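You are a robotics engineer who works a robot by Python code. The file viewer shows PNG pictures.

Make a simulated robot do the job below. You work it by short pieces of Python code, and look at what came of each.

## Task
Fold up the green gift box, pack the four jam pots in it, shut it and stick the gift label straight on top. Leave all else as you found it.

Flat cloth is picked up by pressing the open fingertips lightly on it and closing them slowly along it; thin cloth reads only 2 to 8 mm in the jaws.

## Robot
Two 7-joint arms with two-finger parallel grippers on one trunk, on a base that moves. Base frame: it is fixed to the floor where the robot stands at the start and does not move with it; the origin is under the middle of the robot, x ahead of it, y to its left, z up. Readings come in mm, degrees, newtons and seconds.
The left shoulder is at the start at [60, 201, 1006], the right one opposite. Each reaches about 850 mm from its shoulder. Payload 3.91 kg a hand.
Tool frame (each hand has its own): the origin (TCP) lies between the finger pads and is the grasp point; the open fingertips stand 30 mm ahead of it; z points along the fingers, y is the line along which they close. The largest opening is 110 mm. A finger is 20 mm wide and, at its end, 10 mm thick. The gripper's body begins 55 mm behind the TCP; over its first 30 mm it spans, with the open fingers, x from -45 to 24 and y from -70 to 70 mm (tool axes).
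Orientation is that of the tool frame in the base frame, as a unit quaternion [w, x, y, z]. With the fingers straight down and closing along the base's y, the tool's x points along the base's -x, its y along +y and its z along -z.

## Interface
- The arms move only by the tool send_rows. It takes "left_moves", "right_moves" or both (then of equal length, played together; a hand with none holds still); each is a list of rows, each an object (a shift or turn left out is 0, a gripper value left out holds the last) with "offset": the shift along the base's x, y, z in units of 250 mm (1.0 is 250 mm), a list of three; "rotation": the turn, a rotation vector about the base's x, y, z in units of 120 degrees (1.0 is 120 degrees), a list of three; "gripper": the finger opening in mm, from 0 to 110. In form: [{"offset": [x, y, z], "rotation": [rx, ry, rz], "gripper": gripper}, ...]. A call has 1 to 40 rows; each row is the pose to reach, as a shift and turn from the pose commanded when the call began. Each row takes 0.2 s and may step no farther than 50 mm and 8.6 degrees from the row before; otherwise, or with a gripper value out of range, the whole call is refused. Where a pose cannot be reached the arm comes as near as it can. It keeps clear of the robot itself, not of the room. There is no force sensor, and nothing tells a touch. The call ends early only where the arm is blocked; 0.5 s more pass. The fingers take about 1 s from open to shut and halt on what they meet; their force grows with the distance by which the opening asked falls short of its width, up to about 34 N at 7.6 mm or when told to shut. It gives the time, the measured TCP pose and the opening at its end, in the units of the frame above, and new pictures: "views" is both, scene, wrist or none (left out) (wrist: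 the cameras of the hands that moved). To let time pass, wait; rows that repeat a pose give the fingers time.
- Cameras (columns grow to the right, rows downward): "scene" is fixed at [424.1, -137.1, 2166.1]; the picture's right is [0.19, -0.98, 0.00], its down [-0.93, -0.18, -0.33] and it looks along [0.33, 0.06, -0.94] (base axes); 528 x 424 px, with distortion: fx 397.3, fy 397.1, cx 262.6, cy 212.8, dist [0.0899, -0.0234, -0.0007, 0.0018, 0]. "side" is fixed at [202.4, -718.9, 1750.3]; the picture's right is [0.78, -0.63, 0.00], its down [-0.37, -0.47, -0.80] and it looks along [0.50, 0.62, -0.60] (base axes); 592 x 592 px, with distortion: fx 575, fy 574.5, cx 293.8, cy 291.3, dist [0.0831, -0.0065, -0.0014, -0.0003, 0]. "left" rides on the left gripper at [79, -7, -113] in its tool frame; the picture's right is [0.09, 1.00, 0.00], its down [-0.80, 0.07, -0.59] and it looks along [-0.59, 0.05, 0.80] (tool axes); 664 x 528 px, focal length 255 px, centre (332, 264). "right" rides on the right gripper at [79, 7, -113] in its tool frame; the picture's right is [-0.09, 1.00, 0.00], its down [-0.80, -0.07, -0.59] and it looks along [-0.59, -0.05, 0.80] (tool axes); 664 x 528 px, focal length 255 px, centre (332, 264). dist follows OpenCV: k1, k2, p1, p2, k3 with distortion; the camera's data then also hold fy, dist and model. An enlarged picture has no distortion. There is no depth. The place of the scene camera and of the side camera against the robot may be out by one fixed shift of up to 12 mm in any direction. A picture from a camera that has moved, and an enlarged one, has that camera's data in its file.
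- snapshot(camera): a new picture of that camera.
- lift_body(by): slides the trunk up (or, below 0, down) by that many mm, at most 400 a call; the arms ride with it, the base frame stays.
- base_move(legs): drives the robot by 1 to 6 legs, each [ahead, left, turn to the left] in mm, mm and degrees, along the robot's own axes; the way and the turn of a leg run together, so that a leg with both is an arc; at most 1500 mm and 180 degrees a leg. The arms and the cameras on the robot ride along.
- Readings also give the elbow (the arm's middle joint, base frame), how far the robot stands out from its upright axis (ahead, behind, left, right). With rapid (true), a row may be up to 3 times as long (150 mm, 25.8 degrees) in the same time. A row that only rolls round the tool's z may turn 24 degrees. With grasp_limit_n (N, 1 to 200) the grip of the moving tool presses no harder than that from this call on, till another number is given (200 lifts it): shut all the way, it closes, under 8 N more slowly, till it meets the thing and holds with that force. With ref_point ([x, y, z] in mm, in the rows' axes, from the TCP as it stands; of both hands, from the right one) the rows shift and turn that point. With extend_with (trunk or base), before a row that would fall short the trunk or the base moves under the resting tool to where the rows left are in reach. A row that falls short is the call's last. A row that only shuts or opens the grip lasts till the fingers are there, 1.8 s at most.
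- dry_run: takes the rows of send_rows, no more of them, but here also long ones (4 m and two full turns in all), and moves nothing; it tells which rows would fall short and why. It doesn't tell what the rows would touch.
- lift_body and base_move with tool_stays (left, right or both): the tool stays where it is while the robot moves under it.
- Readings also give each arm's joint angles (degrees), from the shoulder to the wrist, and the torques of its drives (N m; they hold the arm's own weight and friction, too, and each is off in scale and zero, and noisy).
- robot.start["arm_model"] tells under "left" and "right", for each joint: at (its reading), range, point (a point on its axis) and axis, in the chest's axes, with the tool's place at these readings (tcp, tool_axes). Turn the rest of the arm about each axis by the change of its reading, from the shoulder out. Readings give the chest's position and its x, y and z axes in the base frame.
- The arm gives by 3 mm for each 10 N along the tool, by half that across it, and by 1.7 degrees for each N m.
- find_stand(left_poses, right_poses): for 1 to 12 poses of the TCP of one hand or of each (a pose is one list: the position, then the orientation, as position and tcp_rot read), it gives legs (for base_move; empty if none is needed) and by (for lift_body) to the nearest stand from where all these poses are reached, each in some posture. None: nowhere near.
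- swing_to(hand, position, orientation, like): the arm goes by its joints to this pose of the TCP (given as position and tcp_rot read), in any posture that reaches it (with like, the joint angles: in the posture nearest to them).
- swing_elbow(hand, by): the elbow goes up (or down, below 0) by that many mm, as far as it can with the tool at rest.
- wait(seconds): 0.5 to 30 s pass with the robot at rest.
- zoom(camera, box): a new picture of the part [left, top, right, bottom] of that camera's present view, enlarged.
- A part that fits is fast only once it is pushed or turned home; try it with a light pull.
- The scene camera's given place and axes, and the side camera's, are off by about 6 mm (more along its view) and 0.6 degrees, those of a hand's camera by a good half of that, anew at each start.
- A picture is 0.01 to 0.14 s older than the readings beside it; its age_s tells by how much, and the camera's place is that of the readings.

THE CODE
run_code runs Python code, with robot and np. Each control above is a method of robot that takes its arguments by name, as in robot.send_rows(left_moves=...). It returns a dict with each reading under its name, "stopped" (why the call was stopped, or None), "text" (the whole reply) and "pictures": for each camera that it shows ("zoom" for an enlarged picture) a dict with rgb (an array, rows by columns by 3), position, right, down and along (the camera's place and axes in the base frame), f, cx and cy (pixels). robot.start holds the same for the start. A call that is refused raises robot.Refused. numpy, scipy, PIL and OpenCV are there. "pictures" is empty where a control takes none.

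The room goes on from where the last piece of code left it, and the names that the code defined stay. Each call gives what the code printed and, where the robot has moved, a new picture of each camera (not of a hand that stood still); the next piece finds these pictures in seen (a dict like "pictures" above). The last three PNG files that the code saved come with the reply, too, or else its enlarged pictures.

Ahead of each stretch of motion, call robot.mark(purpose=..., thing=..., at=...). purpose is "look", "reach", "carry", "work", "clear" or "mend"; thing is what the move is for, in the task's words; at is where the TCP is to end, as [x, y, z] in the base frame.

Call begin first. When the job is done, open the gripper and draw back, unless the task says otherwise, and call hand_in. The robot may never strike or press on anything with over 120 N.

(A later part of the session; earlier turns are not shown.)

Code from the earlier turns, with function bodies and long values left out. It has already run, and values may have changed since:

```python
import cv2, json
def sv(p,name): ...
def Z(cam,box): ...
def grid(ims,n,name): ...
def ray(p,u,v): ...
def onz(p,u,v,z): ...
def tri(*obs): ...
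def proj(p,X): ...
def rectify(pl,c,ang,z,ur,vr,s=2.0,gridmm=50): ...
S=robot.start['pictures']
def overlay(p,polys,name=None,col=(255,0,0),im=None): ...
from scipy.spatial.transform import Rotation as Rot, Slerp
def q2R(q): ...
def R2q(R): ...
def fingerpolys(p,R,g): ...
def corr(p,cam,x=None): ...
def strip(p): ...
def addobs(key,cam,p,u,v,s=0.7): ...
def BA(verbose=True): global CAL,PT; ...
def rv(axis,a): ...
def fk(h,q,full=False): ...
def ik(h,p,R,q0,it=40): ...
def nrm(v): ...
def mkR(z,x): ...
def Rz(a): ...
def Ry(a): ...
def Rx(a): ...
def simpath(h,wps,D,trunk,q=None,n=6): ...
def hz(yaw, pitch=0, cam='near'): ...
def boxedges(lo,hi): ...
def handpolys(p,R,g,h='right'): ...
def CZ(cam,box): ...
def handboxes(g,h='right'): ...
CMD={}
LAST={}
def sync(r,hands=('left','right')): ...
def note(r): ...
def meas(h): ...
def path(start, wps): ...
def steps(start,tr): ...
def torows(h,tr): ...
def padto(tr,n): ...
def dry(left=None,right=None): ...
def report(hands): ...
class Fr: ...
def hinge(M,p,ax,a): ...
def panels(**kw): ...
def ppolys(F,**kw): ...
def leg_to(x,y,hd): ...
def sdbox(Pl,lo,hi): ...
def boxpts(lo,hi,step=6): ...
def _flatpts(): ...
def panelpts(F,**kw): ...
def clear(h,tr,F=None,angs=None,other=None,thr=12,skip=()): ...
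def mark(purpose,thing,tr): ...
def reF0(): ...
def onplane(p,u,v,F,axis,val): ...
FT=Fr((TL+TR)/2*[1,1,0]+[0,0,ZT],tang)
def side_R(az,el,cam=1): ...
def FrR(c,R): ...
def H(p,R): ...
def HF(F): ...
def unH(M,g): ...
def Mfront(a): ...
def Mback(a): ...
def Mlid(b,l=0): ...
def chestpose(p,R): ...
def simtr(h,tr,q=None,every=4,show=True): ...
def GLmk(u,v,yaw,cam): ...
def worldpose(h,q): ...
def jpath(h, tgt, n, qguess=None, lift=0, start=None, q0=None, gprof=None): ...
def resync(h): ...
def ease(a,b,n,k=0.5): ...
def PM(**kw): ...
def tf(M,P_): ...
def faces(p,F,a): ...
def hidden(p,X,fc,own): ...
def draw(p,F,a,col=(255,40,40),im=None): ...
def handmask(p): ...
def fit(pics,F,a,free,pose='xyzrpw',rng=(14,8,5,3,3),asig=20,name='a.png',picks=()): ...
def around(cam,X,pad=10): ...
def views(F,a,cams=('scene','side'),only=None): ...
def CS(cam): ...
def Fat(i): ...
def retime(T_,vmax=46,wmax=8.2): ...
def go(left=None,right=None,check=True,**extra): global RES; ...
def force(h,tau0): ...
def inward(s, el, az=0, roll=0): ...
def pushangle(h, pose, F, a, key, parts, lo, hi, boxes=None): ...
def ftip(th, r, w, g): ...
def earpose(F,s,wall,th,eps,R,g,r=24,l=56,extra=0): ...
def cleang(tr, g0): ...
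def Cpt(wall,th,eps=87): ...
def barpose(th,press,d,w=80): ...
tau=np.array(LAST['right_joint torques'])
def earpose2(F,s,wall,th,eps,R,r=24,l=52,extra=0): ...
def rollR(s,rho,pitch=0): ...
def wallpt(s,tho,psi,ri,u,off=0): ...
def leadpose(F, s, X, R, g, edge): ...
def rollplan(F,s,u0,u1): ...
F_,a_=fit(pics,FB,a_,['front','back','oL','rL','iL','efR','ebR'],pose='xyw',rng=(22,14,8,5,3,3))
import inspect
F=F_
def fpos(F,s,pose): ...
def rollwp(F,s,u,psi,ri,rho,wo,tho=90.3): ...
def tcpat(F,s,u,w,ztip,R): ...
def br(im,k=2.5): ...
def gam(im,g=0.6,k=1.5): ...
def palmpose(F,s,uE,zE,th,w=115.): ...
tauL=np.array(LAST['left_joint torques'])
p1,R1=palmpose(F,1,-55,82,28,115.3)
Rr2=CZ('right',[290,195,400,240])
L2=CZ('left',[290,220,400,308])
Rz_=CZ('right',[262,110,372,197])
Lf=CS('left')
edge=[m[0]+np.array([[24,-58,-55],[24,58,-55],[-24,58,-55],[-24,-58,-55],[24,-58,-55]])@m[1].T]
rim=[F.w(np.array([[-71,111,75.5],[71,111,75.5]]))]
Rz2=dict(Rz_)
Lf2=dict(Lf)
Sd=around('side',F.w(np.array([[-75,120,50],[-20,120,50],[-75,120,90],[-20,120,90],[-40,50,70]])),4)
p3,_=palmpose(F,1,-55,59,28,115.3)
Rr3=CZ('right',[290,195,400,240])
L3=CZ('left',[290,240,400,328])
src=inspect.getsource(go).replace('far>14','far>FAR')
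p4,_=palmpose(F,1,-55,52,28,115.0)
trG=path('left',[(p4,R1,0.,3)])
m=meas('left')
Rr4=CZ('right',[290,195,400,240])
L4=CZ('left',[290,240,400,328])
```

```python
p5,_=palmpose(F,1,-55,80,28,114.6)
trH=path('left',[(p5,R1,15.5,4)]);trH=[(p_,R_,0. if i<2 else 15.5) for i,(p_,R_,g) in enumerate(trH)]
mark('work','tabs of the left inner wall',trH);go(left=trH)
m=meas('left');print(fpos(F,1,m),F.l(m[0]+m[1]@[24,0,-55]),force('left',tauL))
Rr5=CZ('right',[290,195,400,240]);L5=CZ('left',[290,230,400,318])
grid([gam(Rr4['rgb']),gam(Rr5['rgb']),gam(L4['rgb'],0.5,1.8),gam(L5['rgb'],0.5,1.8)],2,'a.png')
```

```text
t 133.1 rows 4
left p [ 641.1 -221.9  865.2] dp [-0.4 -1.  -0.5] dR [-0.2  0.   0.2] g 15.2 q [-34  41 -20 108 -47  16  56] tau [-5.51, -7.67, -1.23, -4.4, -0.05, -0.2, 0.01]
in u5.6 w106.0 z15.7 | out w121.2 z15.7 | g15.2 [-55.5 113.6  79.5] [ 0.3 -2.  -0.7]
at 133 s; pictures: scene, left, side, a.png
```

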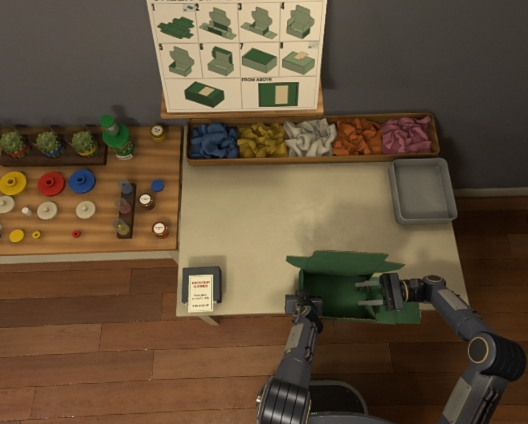

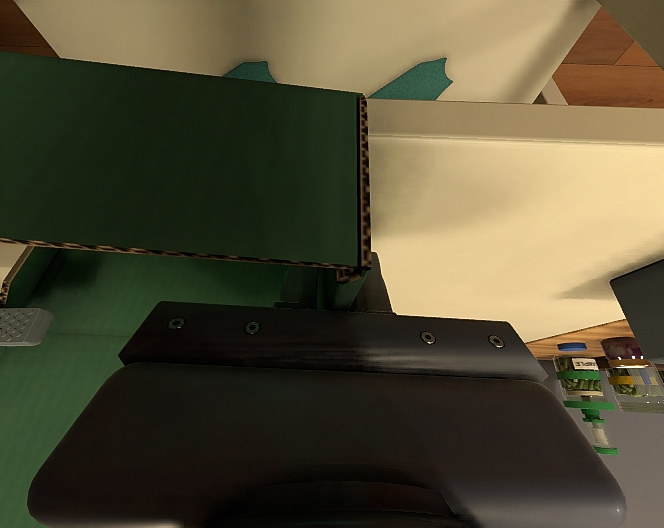

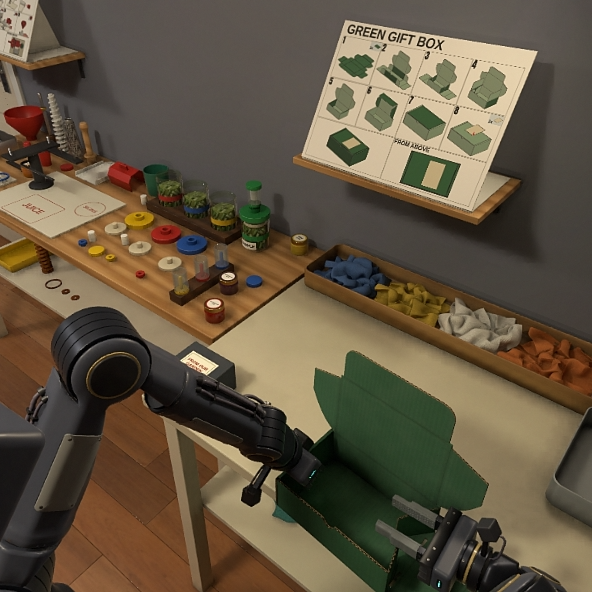

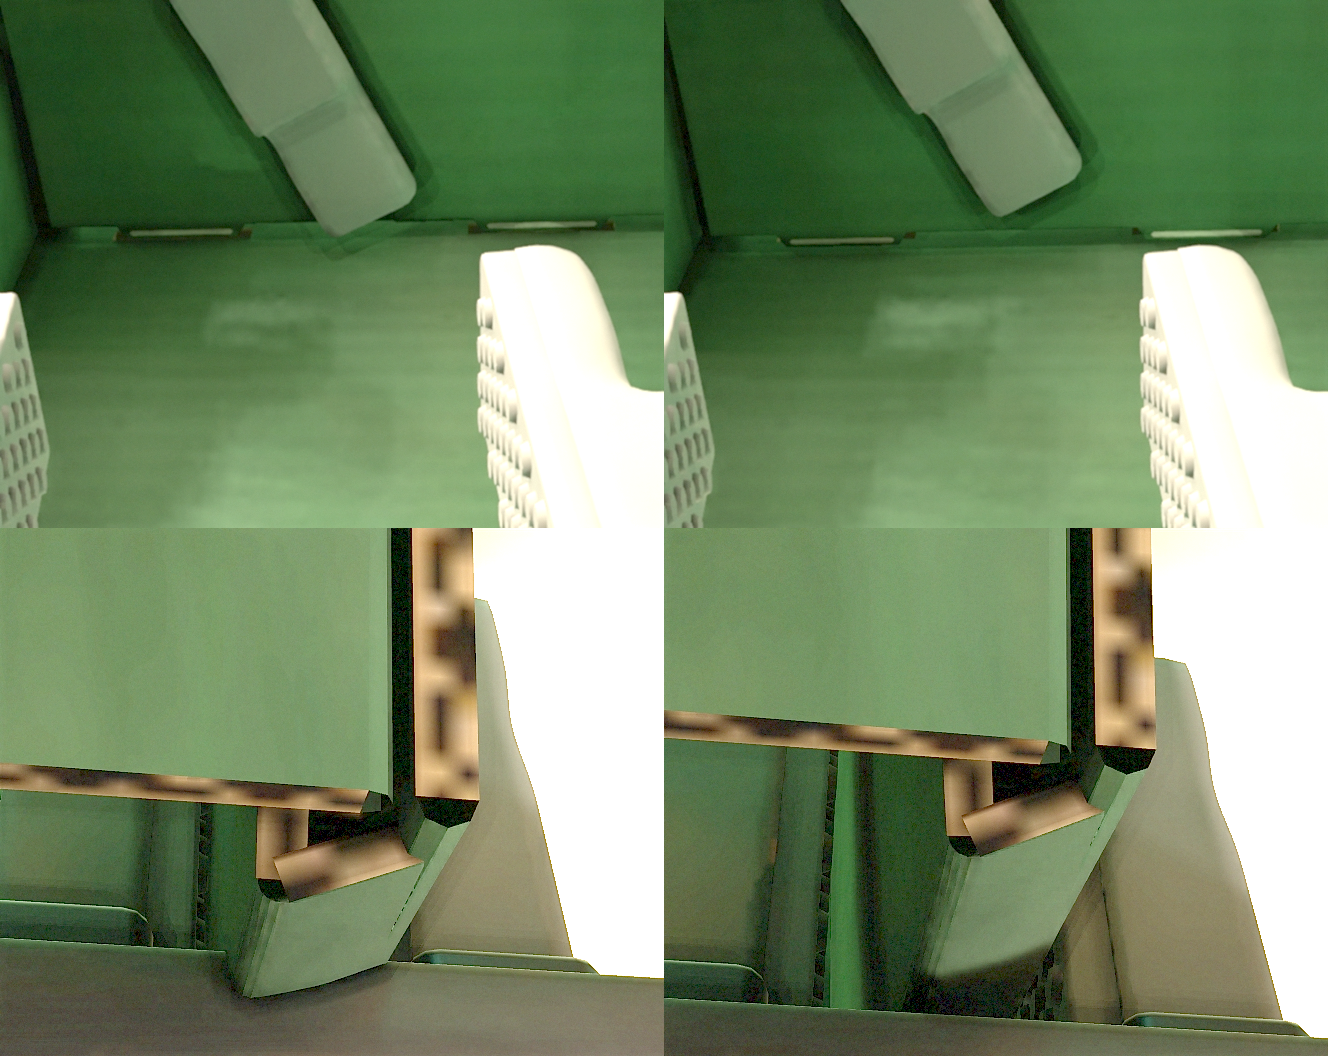

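```python
def presspose(F,s,uE,zE,th,g,w_in,w_out):
    rho=np.degrees(np.arcsin((w_out-w_in-g)/76.));R=F.R@rollR(s,rho,th);Rl=F.R.T@R
    yi=-g/2*np.sign(s*Rl[1,1]);tip=Rl@[0,yi,30]
    pv=s*w_in-tip[1];yc=(s*111.5-pv-(Rl@[24,0,-55])[1])/Rl[1,1];E=Rl@[24,yc,-55]
    return np.ravel(F.w([uE-E[0],pv,zE-E[2]])),R,float(g)
def lowest(F,pose):
    p,R,g=pose;return F.l(p+np.array([[x,sy*(g/2+t),30] for x in(-10,10) for sy in(1,-1) for t in(0,10)])@R.T)[:,2].min()
A1=presspose(F,1,-55,80,33,15.5,111.5,120.);A2=presspose(F,1,-55,56,33,15.5,111.3,119.6);A3=presspose(F,1,-55,52,33,20,111.3,121.9)
trI=path('left',[A1+(3,),A2+(4,)]);trI=[(p_,R_,15.5) for p_,R_,g in trI]
trJ=path(trI[-1],[A3+(4,)]);trJ=[(p_,R_,20.) for p_,R_,g in trJ]
for i,t in enumerate(trI+trJ): print(i,fpos(F,1,t),'low %.1f'%lowest(F,t))
print(lowest(F,presspose(F,1,-55,70.5,33,20,111.3,121.9)))
dry(left=trI+trJ);simtr('left',trI+trJ,every=2)
clear('left',[presspose(F,1,-55,70.5,33,20,111.3,121.9)],F,a_,other=('right',[meas('right')]),skip=('oL','iL','efL','ebL'))
```

```text
0 in u7.9 w108.3 z17.8 | out w123.8 z18.2 | g15.5 low 12.7
1 in u10.4 w110.4 z20.2 | out w125.9 z21.2 | g15.5 low 14.4
2 in u11.6 w111.5 z21.5 | out w126.9 z22.7 | g15.5 low 15.3
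3 in u11.6 w111.5 z18.1 | out w126.9 z19.3 | g15.5 low 11.8
4 in u11.6 w111.4 z10.4 | out w126.9 z11.6 | g15.5 low 4.1
5 in u11.6 w111.3 z2.2 | out w126.8 z3.4 | g15.5 low -4.0
6 in u11.6 w111.3 z-2.6 | out w126.7 z-1.3 | g15.5 low -8.8
7 in u11.8 w109.5 z-3.5 | out w129.4 z-1.9 | g20.0 low -9.8
8 in u11.8 w110.2 z-4.8 | out w130.1 z-3.0 | g20.0 low -11.2
9 in u11.8 w110.9 z-6.1 | out w130.8 z-4.1 | g20.0 low -12.5
10 in u11.8 w111.3 z-6.8 | out w131.1 z-4.7 | g20.0 low -13.3
5.228135142940232
left 11 rows, max step (np.float64(8.1), np.float64(3.3))
every row is in reach
  left 0 [-38  42 -25 108 -49  15  59] err 0
  left 2 [-48  46 -35 110 -51  11  67] err 0
  left 4 [-48  49 -37 110 -51   9  69] err 0
  left 6 [-49  52 -39 110 -51   6  70] err 0
  left 8 [-50  52 -40 110 -51   6  71] err 0
  left 10 [-51  53 -40 110 -50   6  71] err 0
left near: body-rL -3@0, rootA-rL 3@0, midA-rL 4@0, tipB-floor 6@0, tipB-table 8@0, midB-rL 8@0, rootB-rL 9@0, tipA-table 11@0
at 133 s; pictures: scene, side
```

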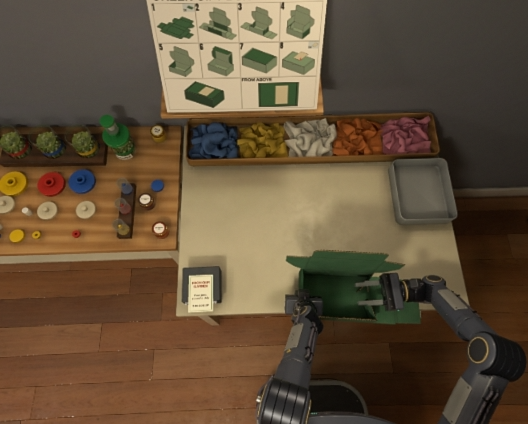

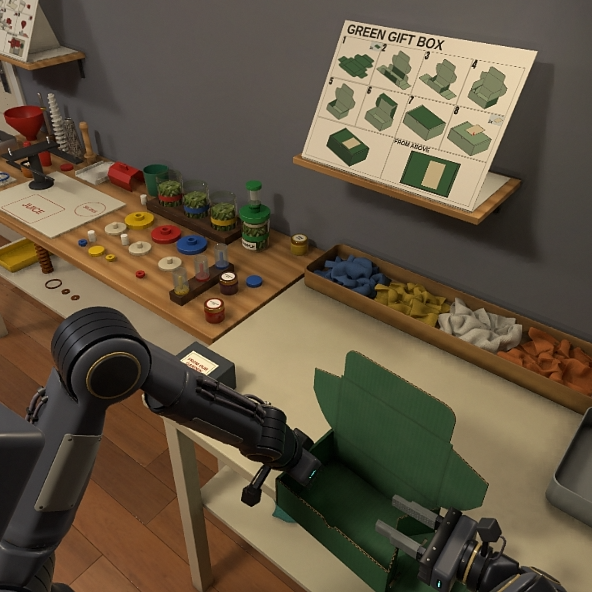

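```python
A1=presspose(F,1,-55,80,32,15.5,111.5,120.);A2=presspose(F,1,-55,56,32,15.5,111.3,119.6);A3=presspose(F,1,-55,52,32,20,111.3,121.9)
trI=path('left',[A1+(3,),A2+(4,),A3+(4,)]);trI=[(p_,R_,15.5 if i<7 else 20.) for i,(p_,R_,g) in enumerate(trI)]
mark('work','top of the left inner wall',trI);go(left=trI)
m=meas('left');print(fpos(F,1,m),F.l(m[0]+m[1]@[24,0,-55]),force('left',tauL),lowest(F,m))
Rr6=CZ('right',[290,195,400,240]);L6=CZ('left',[290,240,400,328])
grid([gam(Rr4['rgb']),gam(Rr6['rgb']),gam(L4['rgb'],0.5,1.8),gam(L6['rgb'],0.5,1.8)],2,'a.png')
```

```text
t 135.5 rows 11
left p [ 643.2 -218.3  859.5] dp [-0.2 -0.6 18.1] dR [-1.3  1.7 -0.6] g 20.6 q [-43  46 -29 108 -50  15  64] tau [1.93, 3.42, -2.2, 4.44, 0.45, 0.41, 0.27]
in u9.6 w109.8 z9.8 | out w130.3 z11.6 | g20.6 [-54.1 111.3  71.8] [-1.  -6.8 28.2] 3.8618575569009863
at 136 s; pictures: scene, left, side, a.png
```

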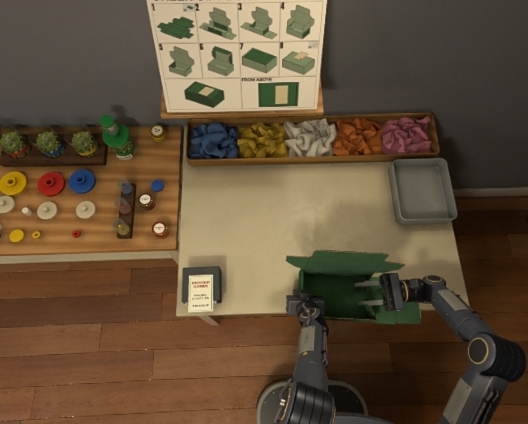

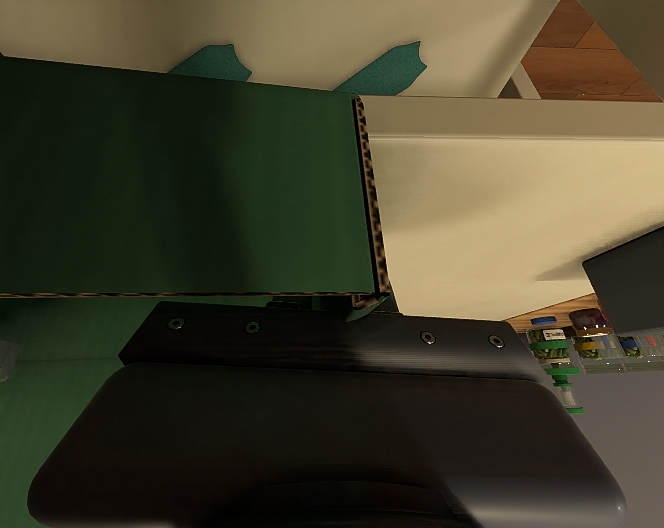

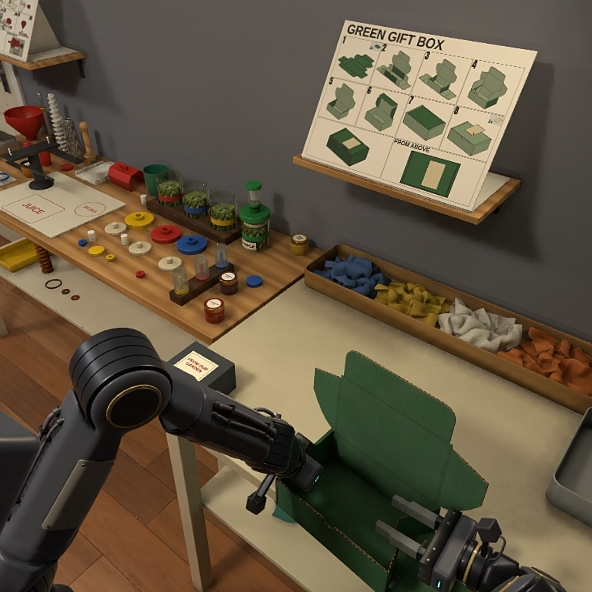

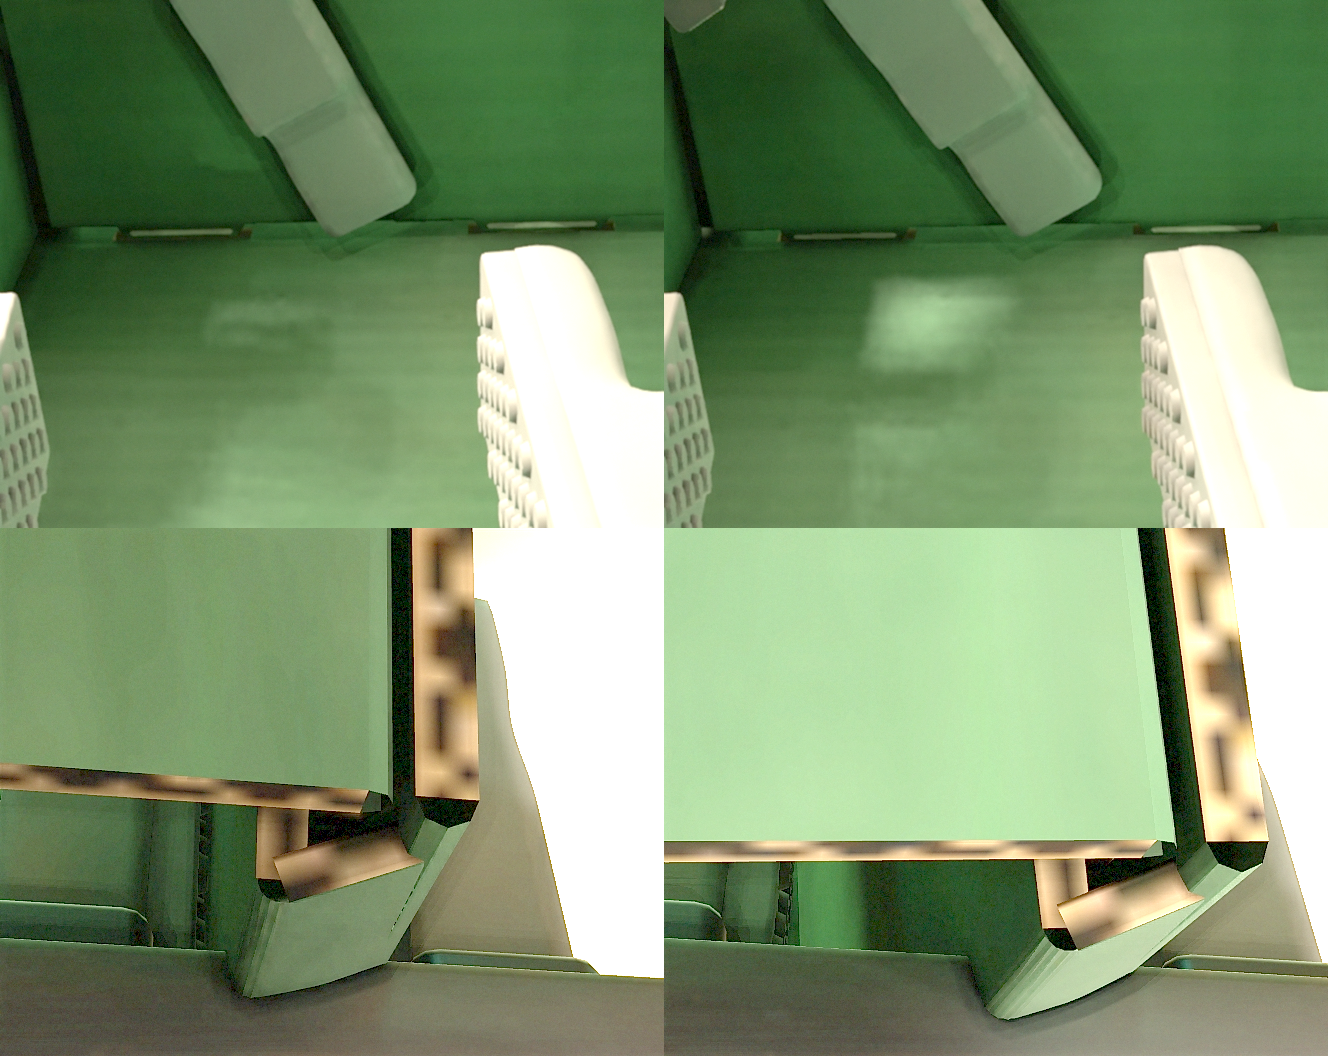

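```python
def up(im,box,k): return cv2.resize(im[box[1]:box[3],box[0]:box[2]],None,fx=k,fy=k,interpolation=cv2.INTER_CUBIC)
def avg(cam,box,n=4):
    ps=[CZ(cam,box) for _ in range(n)];p=dict(ps[0]);p['rgb']=np.mean([q['rgb'] for q in ps],0).astype(np.uint8);return p
Rr7=avg('right',[290,195,400,240])
a=up(Sd['rgb'],(240,430,350,540),6)
b=up(gam(Rr4['rgb'],0.5,1.7),(440,205,630,250),3.5);c=up(gam(Rr7['rgb'],0.5,1.7),(440,205,630,250),3.5);d=up(gam(Rr5['rgb'],0.5,1.7),(440,205,630,250),3.5);e=up(gam(Rr4['rgb'],0.5,1.9),(90,210,280,255),3.5)
grid([a,np.vstack([b,c,d,e])],2,'a.png')
for nm,Lp,pts in(('L4',L4,[(415,798-528),(479,798-528),(388,795-528),(257,878-528),(308,850-528)]),):
    for (x,y),u in zip(pts,(-75,-75,-76,-71,-71)):
        o,dv=ray(Lp,x,y);o=np.ravel(F.l(o));dv=F.R.T@dv;print(nm,o+dv*(u-o[0])/dv[0])
print(Sd['f'],np.linalg.norm(Sd['position']-F.w([-30,110,0])))
```

```text
L4 [-75.  119.1  73.3]
L4 [-75.  121.8  73.1]
L4 [-76.  117.9  73.7]
L4 [-71.  113.1  75.8]
L4 [-71.  115.2  74.4]
6461.6 1127.6245618230892
at 136 s; pictures: a.png
```

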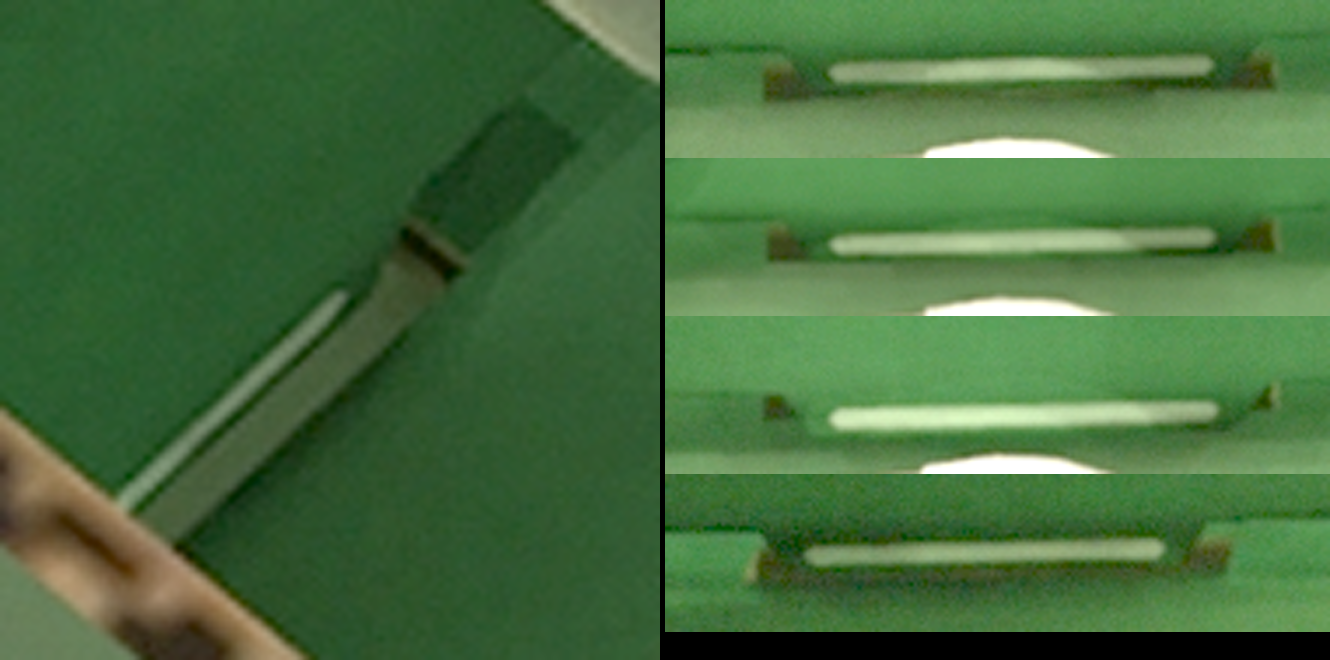

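```python
A4=presspose(F,1,-55,51,33.5,20,115.3,121.9)
trK=path('left',[A4+(7,)])
for i,t in enumerate(trK): print(i,fpos(F,1,t))
mark('work','tabs of the left inner wall',trK);go(left=trK,grasp_limit_n=30)
m=meas('left');print(fpos(F,1,m),F.l(m[0]+m[1]@[24,0,-55]),force('left',tauL),lowest(F,m))
Rr8=avg('right',[290,195,400,240]);L8=CZ('left',[300,240,410,328])
def strip(p): return np.vstack([up(gam(p['rgb'],0.5,1.7),(440,205,630,250),3.5),up(gam(p['rgb'],0.5,1.9),(90,210,280,255),3.5)])
grid([strip(Rr7),strip(Rr8),gam(L6['rgb'],0.5,1.8),gam(L8['rgb'],0.5,1.8)],2,'a.png')
```

```text
0 in u10.9 w111.7 z-7.9 | out w131.5 z-5.7 | g20.0
1 in u11.1 w112.3 z-7.8 | out w132.1 z-5.5 | g20.0
2 in u11.4 w113.0 z-7.6 | out w132.8 z-5.2 | g20.0
3 in u11.7 w113.7 z-7.5 | out w133.5 z-4.9 | g20.0
4 in u12.0 w114.4 z-7.4 | out w134.2 z-4.6 | g20.0
5 in u12.2 w115.0 z-7.3 | out w134.7 z-4.4 | g20.0
6 in u12.3 w115.3 z-7.2 | out w135.0 z-4.3 | g20.0
t 137.2 rows 7
left p [ 643.2 -216.6  860.9] dp [-0.5 -1.3 19. ] dR [-2.1  1.9 -1.8] g 22.9 q [-47  48 -34 108 -51  14  66] tau [6.86, 0.99, -8.21, 2.13, 0.08, 1.85, 0.43]
in u10.5 w111.3 z11.1 | out w134.0 z13.9 | g22.9 [-54.6 111.5  72. ] [ -7.4 -19.6  25.6] 4.760310016868516
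at 137 s; pictures: scene, side, a.png
```

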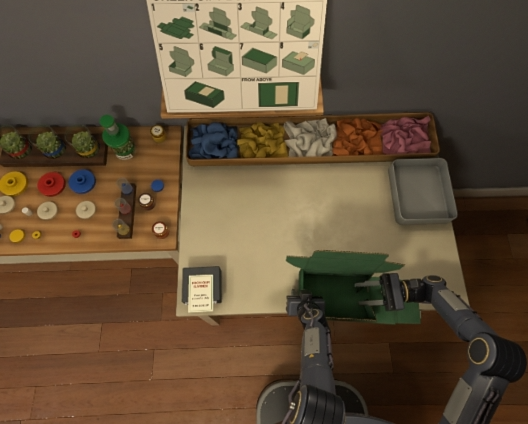

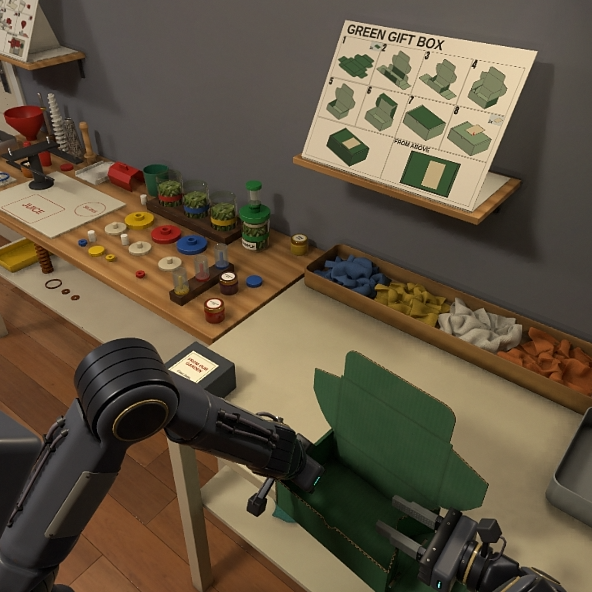

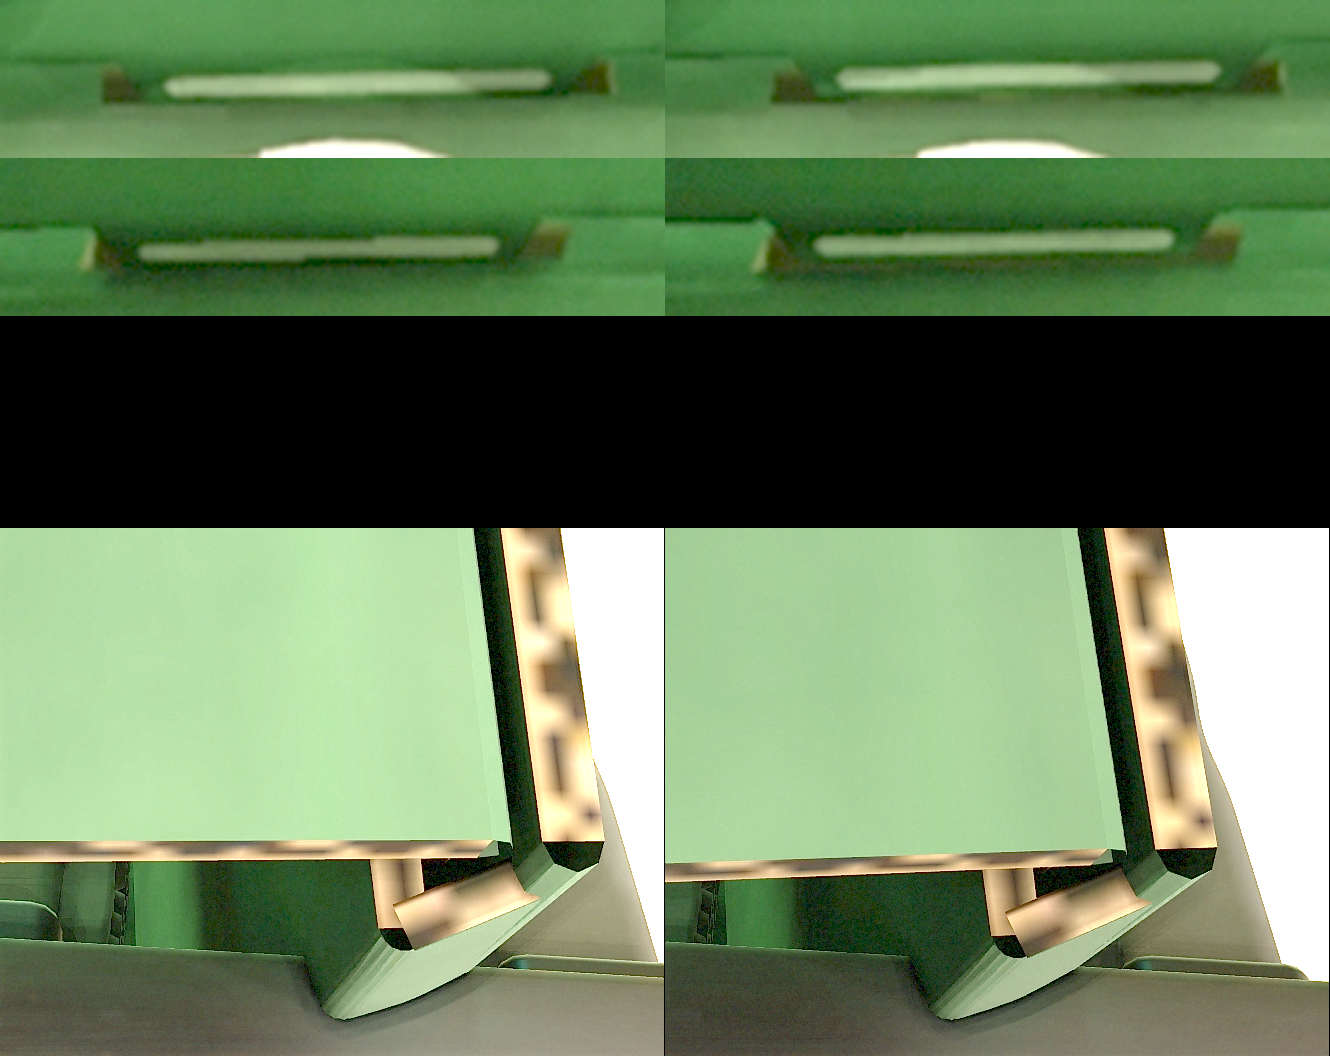

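```python
ims=[]
for cam in('scene','side'):
    for X in([[-60,-262,0],[-20,-280,0]],[[-60,-100,0],[-20,-125,0]]):
        p0=corr(S[cam],cam);uv=proj(p0,F.w(np.array(X,float))).mean(0);hw=22 if cam=='scene' else 28
        box=[int(uv[0]-hw),int(uv[1]-hw*0.8),int(uv[0]+hw),int(uv[1]+hw*0.8)];print(cam,box)
        try: ims.append(gam(avg(cam,box)['rgb'],0.7,1.3))
        except Exception as e: print(e)
grid(ims,2,'a.png')
```

```text
scene [396, 296, 440, 331]
scene [346, 293, 390, 328]
side [459, 637, 515, 682]
637 is not a number from 0 to 592
side [366, 557, 422, 602]
602 is not a number from 0 to 592
at 137 s; pictures: a.png
```

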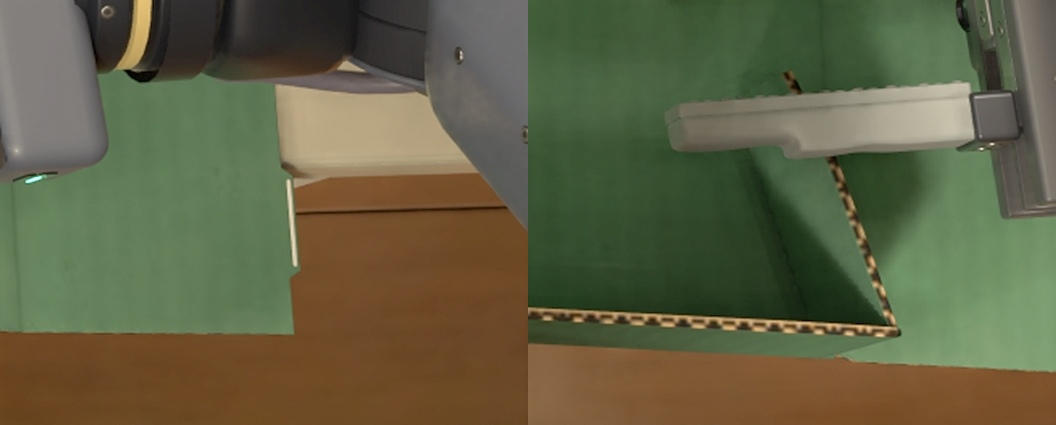

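```python
def wrenchfit(h,q,dtau,contacts):
    # contacts: list of (point in tool frame, 3xk directions in base)
    t,R,ps,ax=fk(h,np.array(q,float),True);C=np.array(LAST['chest axes']);cols=[]
    for pt,D in contacts:
        J=np.cross(ax,t+R@np.array(pt,float)-ps)/1000;cols.append(J@(C@np.array(D,float).reshape(3,-1)))
    A=np.hstack(cols);x=np.linalg.lstsq(A,-np.array(dtau),rcond=None)[0];return x,A@x+dtau
np.set_printoptions(precision=2,suppress=True)
print('base',tauL)
for nm,q,tq in(('L2',[-34,42,-20,108,-48,16,56],[-4.43,-0.05,1.88,1.15,0.67,-0.12,0.05]),('L3',[-32,42,-19,107,-47,17,55],[-2.77,4.05,2.2,4.53,0.88,-0.08,0.07]),('L4',[-31,42,-18,107,-47,18,55],[-2.87,7.04,3.34,7.09,1.01,-0.16,0.02]),('L6',[-43,46,-29,108,-50,15,64],[1.93,3.42,-2.2,4.44,0.45,0.41,0.27]),('L8',LAST['left_joint angles'],LAST['left_joint torques'])):
    print(nm,*wrenchfit('left',q,np.array(tq)-tauL,[((24,0,-55),F.R),((0,-10,28),F.R[:,1])]))
m=meas('left');pw,Rw=worldpose('left',np.array(LAST['left_joint angles']));print('fk-meas',pw-m[0],np.degrees(Rot.from_matrix(Rw@m[1].T).as_rotvec()))
print('defl tool',m[1].T@(m[0]-CMD['left'][0]),'box',F.R.T@(m[0]-CMD['left'][0]),F.R.T@np.degrees(Rot.from_matrix(m[1]@CMD['left'][1].T).as_rotvec()))
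m=meas('right');pw,Rw=worldpose('right',np.array(LAST['right_joint angles']));print('R fk-meas',pw-m[0],m[0]-CMD['right'][0],force('right',tau))
print(RES['text'])
```

```text
base [-6.2  -7.27 -0.1  -4.44  0.06 -0.35  0.01]
L2 [ 4.29 -6.46 17.8   8.27] [ 0.64 -0.16  0.66 -0.08  0.26  0.24  0.19]
L3 [  6.68 -17.03  27.99  17.65] [ 0.94 -0.24  0.93 -0.09  0.4   0.25  0.47]
L4 [ 10.02 -20.8   34.46  23.12] [ 1.   -0.23  1.02 -0.11  0.26  0.33  0.51]
L6 [  1.28 -21.52  30.9   11.06] [ 0.4  -0.23  0.25  0.07  0.44 -0.28  0.71]
L8 [ -7.94 -20.49  27.41  -1.17] [ 0.24 -0.21  0.02  0.12  0.58 -0.49  0.81]
fk-meas [-1.18 -1.08  1.6 ] [ 0.12 -0.07  0.07]
defl tool [ -9.28   1.09 -16.61] box [-0.71 -1.24 19.  ] [-1.78  2.21 -1.77]
R fk-meas [-0.77 -1.31  1.52] [-0.6   0.46  7.82] [ 7.4   1.34 18.15]
time_s: 137.2
left_position: [643.2, -216.6, 860.9]
left_tcp_rot: [0.264, -0.082, 0.957, 0.085]
left_opening: 22.9
left_joint angles: [-46.7, 47.7, -33.7, 108.2, -50.6, 14.4, 66.5]
left_joint torques: [6.86, 0.99, -8.21, 2.13, 0.08, 1.85, 0.43]
left_elbow: [353.6, -256.2, 1282.7]
right_position: [682.4, -416.3, 900.8]
right_tcp_rot: [-0.544, 0.439, 0.575, 0.425]
right_opening: 45.2
right_joint angles: [14.1, 56.9, -5.3, 81.5, 63.6, 88.1, 37.8]
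right_joint torques: [-2.3, -7.76, -2.18, 0.36, -2.63, -1.01, 0.17]
right_elbow: [548.6, -664.0, 1156.4]
left joints allow a turn about the tool's z of: [270.0, -210.0]
trunk travel left (down, up): [-450.0, 140.0]
robot x, y, heading: [149.3, -412.8, 12.1]
stands out: [581.0, 287.0, 297.0, 394.0]
chest position: [149.9, -411.5, 1006.6]
chest axes: [[0.9773, 0.212, 0.0008], [-0.212, 0.9773, 0.0017], [-0.0004, -0.0018, 1.0]]
at 137 s; pictures: none, as the robot has not moved
```

```python
FAR=34
A5=presspose(F,1,-55,42,33.5,20,112.2,121.0)
trK=path('left',[A5+(6,)])
mark('work','top of the left inner wall',trK);go(left=trK)
m=meas('left');print(fpos(F,1,m),F.l(m[0]+m[1]@[24,0,-55]),force('left',tauL),lowest(F,m))
print(*wrenchfit('left',LAST['left_joint angles'],np.array(LAST['left_joint torques'])-tauL,[((24,0,-55),F.R)]))
Rr9=avg('right',[290,195,400,240]);L9=CZ('left',[300,240,410,328])
grid([strip(Rr8),strip(Rr9),gam(L8['rgb'],0.5,1.8),gam(L9['rgb'],0.5,1.8)],2,'a.png')
```

```text
t 138.5 rows 6
left p [ 644.2 -217.1  859.2] dp [-0.    0.31 26.56] dR [-1.04  1.34 -0.57] g 21.8 q [-47  48 -34 108 -51  13  68] tau [11.46, 4.94, -6.95, 5.86, 0.48, 1.84, 0.49]
in u11.8 w111.1 z9.8 | out w132.7 z12.2 | g21.8 [-54.03 110.85  69.71] [ -8.57 -21.63  38.67] 3.3739391118518824
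[ -7.99 -24.48  41.35] [ 1.8  -1.14  1.44  0.24  0.85 -0.97  0.94]
at 139 s; pictures: scene, side, a.png
```

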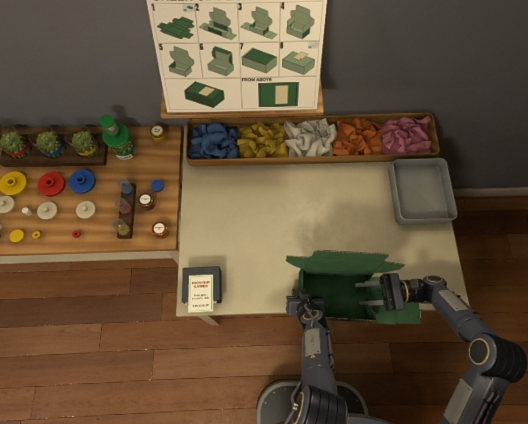

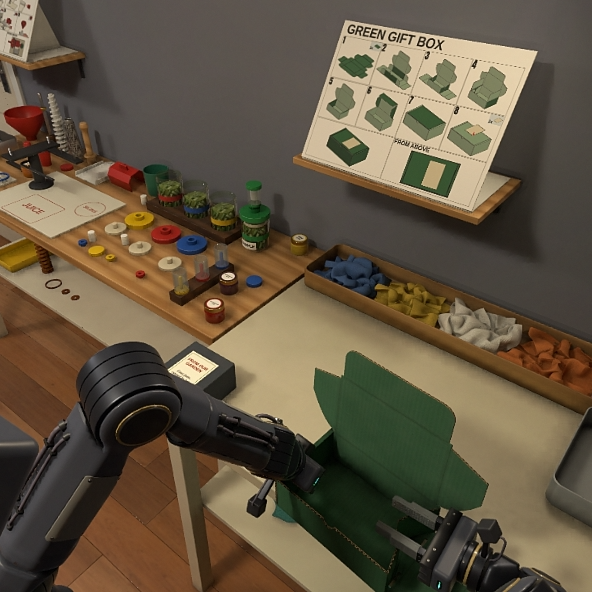

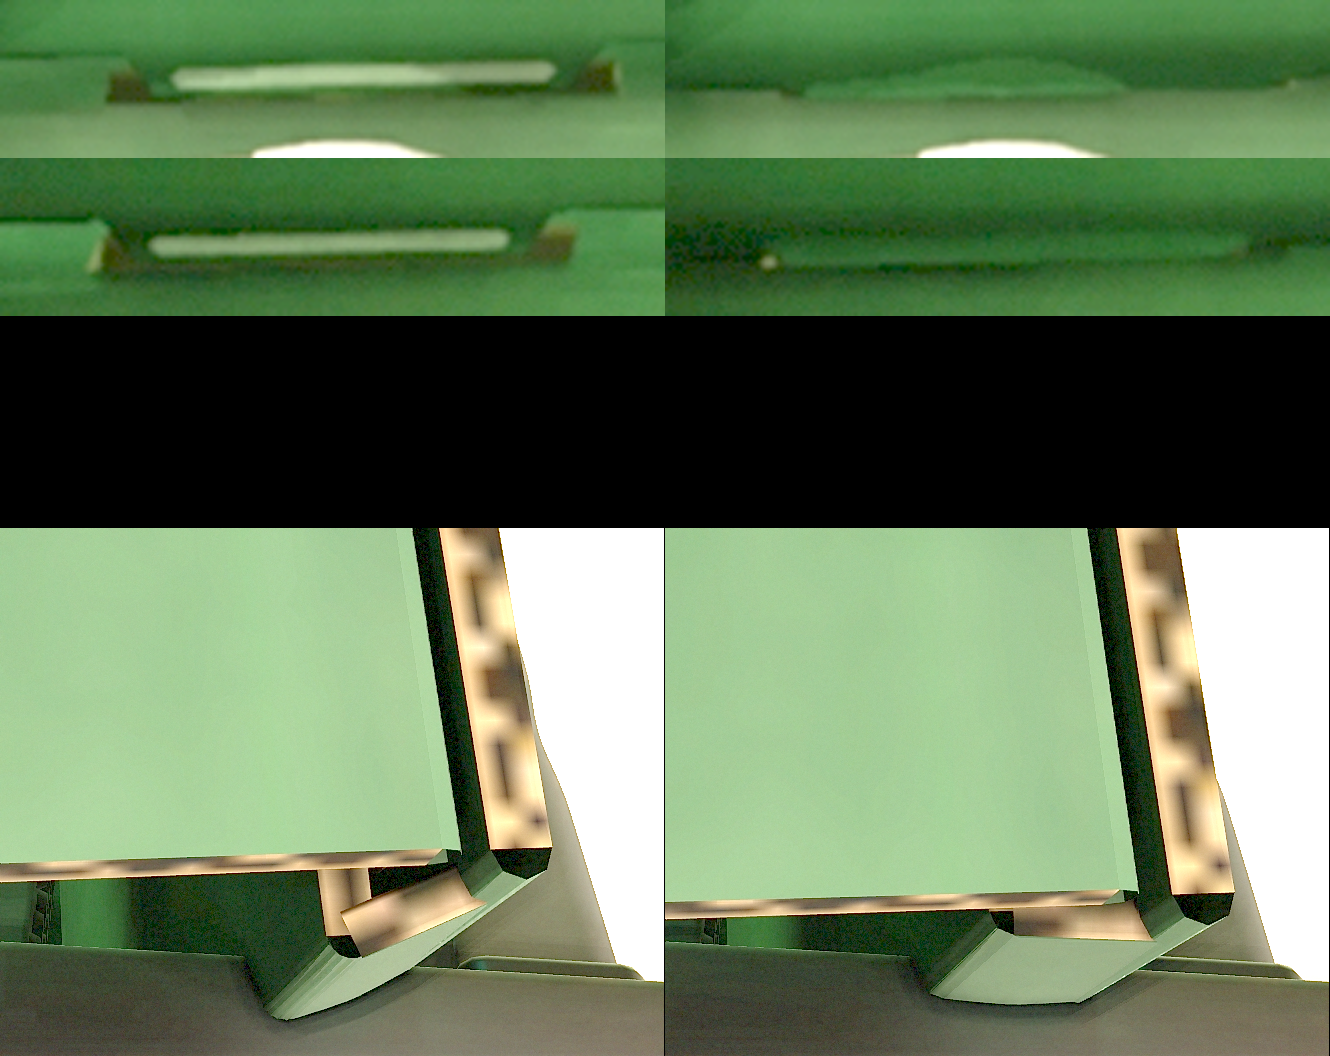

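```python
p6,R6=palmpose(F,1,-55,80,28,115.0)
trL=path('left',[(p6,R6,20.,5)])
mark('clear','left side wall of the gift box',trL);go(left=trL);FAR=16
m=meas('left');print(fpos(F,1,m),F.l(m[0]+m[1]@[24,0,-55]),force('left',tauL),lowest(F,m))
Rr10=avg('right',[290,195,400,240],2);L10=CZ('left',[290,220,400,308])
V=views(F,a_);F_,a_=fit(V,F,a_,['front','back','lid','efR','ebR','flL','flR','tuck','oR'],pose='xyw',rng=(5,3,3),name='b.png')
grid([gam(Rr10['rgb']),gam(L10['rgb'],0.5,1.8)],2,'a.png')
```

```text
t 140.1 rows 5
left p [ 642. -221.  864.] dp [ 0.57 -0.49 -1.71] dR [-0.34  0.13  0.26] g 20.0 q [-33  41 -18 108 -50  17  58] tau [-6.89, -7.75, -0.67, -4.62, -0.04, -0.39, 0.07]
in u6.6 w104.3 z14.5 | out w124.3 z14.4 | g20.0 [-54.39 114.42  78.44] [ 0.61 -0.2  -1.61] 9.691143192274694
fit: n 289 med 0.31 c [ 665.16 -334.05  823.  ] rpy [0.   0.   8.14] {'front': (90.5, 34), 'back': (89.2, 0), 'lid': (-0.6, 0), 'efR': (108.5, 6), 'ebR': (128.0, 16), 'flL': (-6.5, 48), 'flR': (0.6, 43), 'tuck': (-0.9, 85), 'oR': (0.2, 17)}
at 140 s; pictures: scene, left, side, b.png, a.png
```

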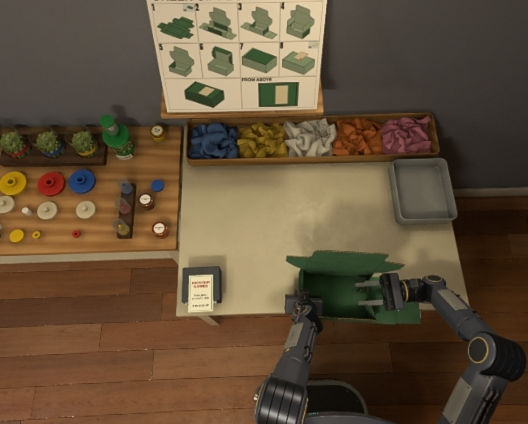

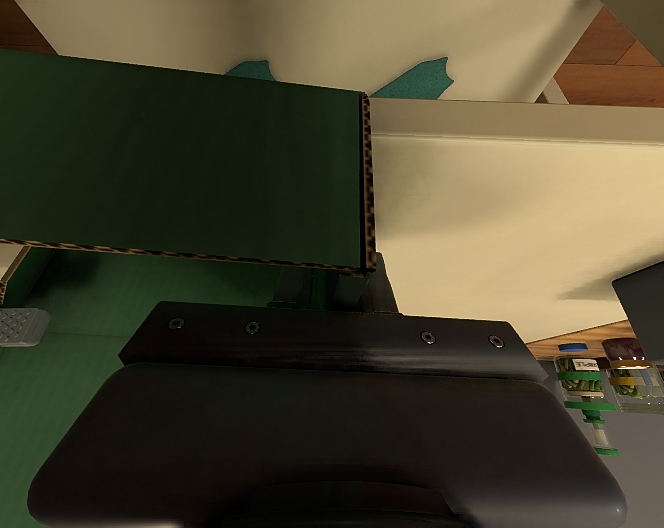

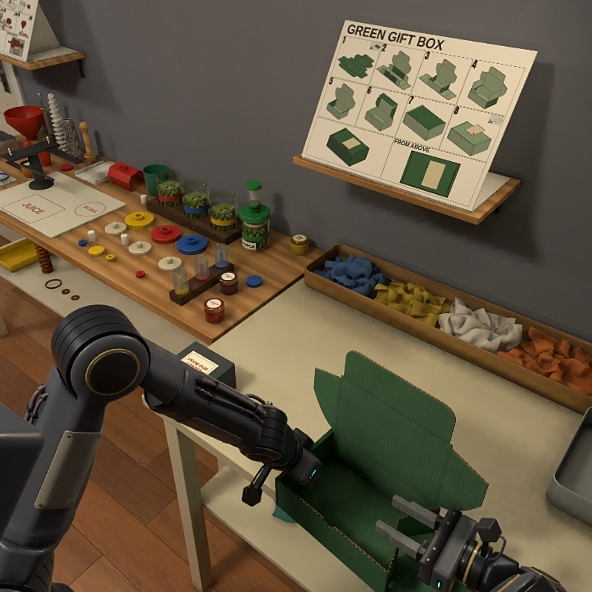

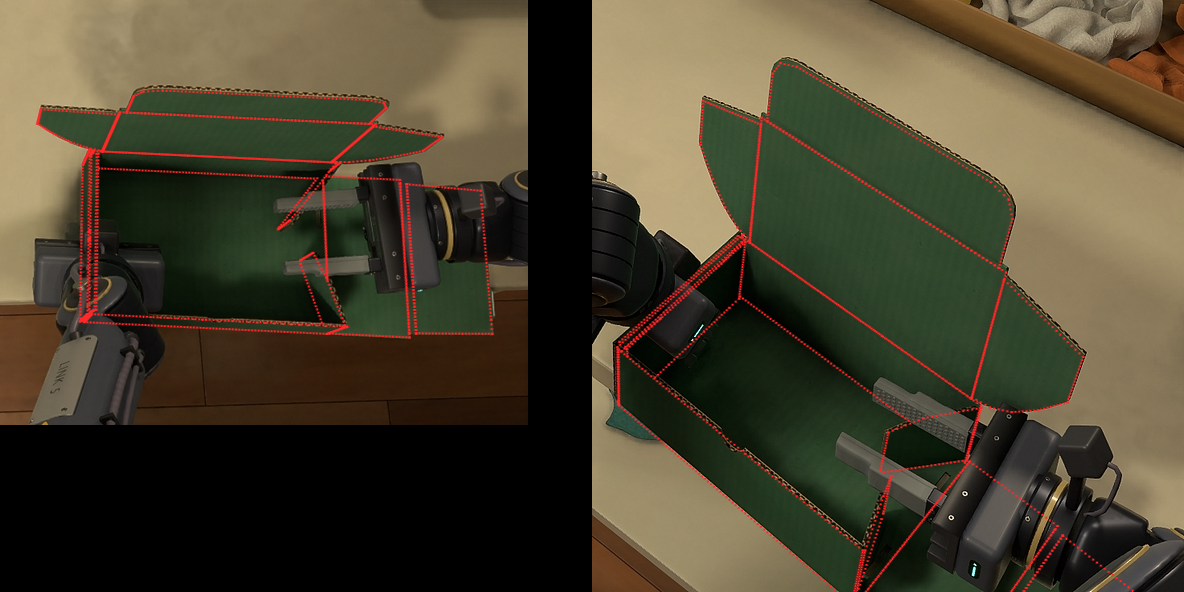

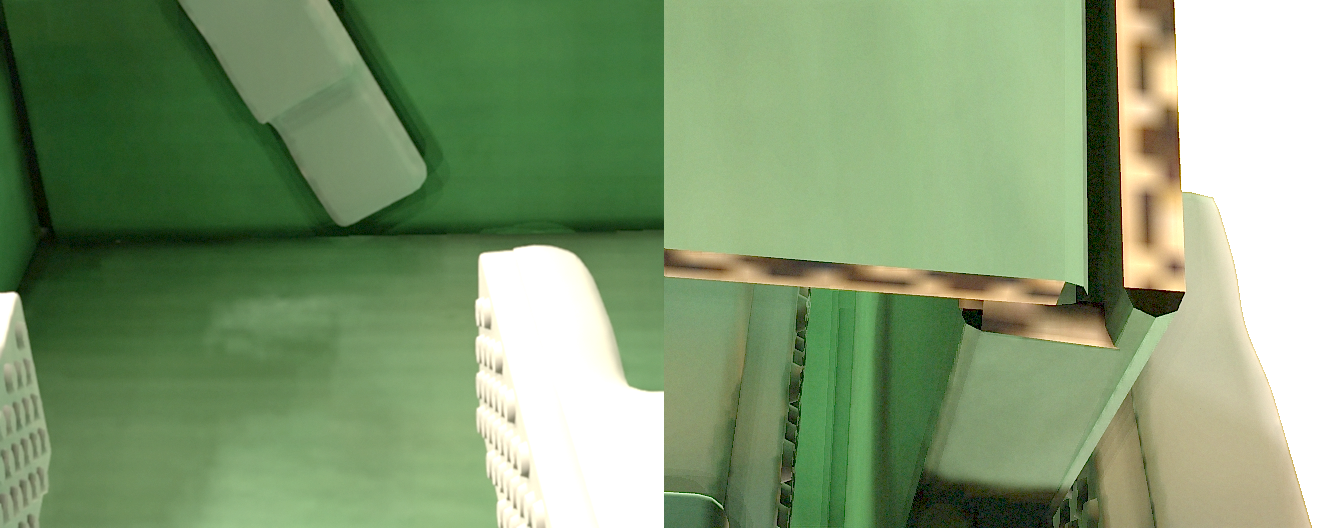

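```python
F=F_;print('edge u at right flap',[np.round(FT.l(F.w([u,-259,0])),1) for u in(-47,-37)],FT.l(F.w([-37,-115,0])))
s=-1;u0=-48
WP=rollplan(F,s,u0,u0)
R0=rollR(s,45,25)
pr,Rr_,g=meas('right')
Rmid=Slerp([0,1],Rot.from_matrix([CMD['right'][1],F.R@R0]))([0.12])[0].as_matrix()
w1=(pr+F.R@[-3,-18,26],Rmid,40.,3)
w2=leadpose(F,s,np.array([u0-6,s*296.,45]),R0,0.,1)+(9,)
w3=leadpose(F,s,np.array([u0-2,s*288.,-10]),R0,0.,1)+(3,)
trR=cleang(path('right',[w1,w2,w3,WP[0][:3]+(3,)]),46.)
aa={**a_,'efR':84,'ebR':86}
clear('right',trR[2:],F,aa,other=('left',[meas('left')]))
dry(right=trR);simtr('right',trR,every=3)
for i,t in enumerate(trR): print(i,fpos(F,-1,t))
```

```text
edge u at right flap [array([ -21.2, -300.2,    2.8]), array([ -11.2, -300.9,    2.8])] [  -0.28 -157.34    2.8 ]
right near: body-flR 3@0, tipB-efR 3@2, midA-iR 4@15, tipA-iR 8@15, tipB-table 10@15
right 18 rows, max step (np.float64(36.4), np.float64(16.6))
every row is in reach
  right 0 [15 56 -4 82 61 87 37] err 0
  right 3 [17 49 -2 82 52 85 27] err 0
  right 6 [ 24  37  -1  88  37  77 -10] err 0
  right 9 [ 39  28   2  98  35  62 -58] err 0
  right 12 [ 45  31   4  99  38  58 -75] err 0
  right 15 [ 46  37   5 100  39  52 -79] err 0
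  right 17 [ 45  37   6 102  40  49 -80] err 0
0 in u24.4 w55.5 z79.6 | out w61.2 z77.2 | g46.0
1 in u21.1 w61.3 z95.2 | out w67.5 z89.7 | g42.5
2 in u18.8 w68.6 z103.3 | out w76.2 z94.3 | g42.5
3 in u11.5 w83.0 z102.0 | out w91.1 z90.4 | g36.6
4 in u1.6 w107.1 z98.8 | out w116.3 z84.1 | g31.8
5 in u-10.4 w138.3 z93.1 | out w148.2 z77.0 | g26.2
6 in u-22.4 w173.8 z85.1 | out w183.5 z70.3 | g20.1
7 in u-32.7 w210.7 z75.6 | out w218.7 z64.5 | g14.1
8 in u-40.7 w245.3 z65.8 | out w250.9 z59.2 | g8.6
9 in u-46.4 w274.3 z56.5 | out w277.1 z53.6 | g4.2
10 in u-50.3 w292.9 z48.7 | out w295.9 z45.9 | g4.2
11 in u-51.2 w301.3 z38.9 | out w301.3 z38.9 | g0.0
12 in u-50.3 w300.1 z22.2 | out w300.1 z22.2 | g0.0
13 in u-48.5 w297.2 z-0.9 | out w297.2 z-0.9 | g0.0
14 in u-47.2 w293.3 z-16.1 | out w293.3 z-16.1 | g0.0
15 in u-46.7 w286.0 z-21.9 | out w286.0 z-21.9 | g0.0
16 in u-46.3 w276.4 z-25.9 | out w276.4 z-25.9 | g0.0
17 in u-46.2 w270.3 z-28.1 | out w270.3 z-28.1 | g0.0
at 140 s; pictures: scene, side
```

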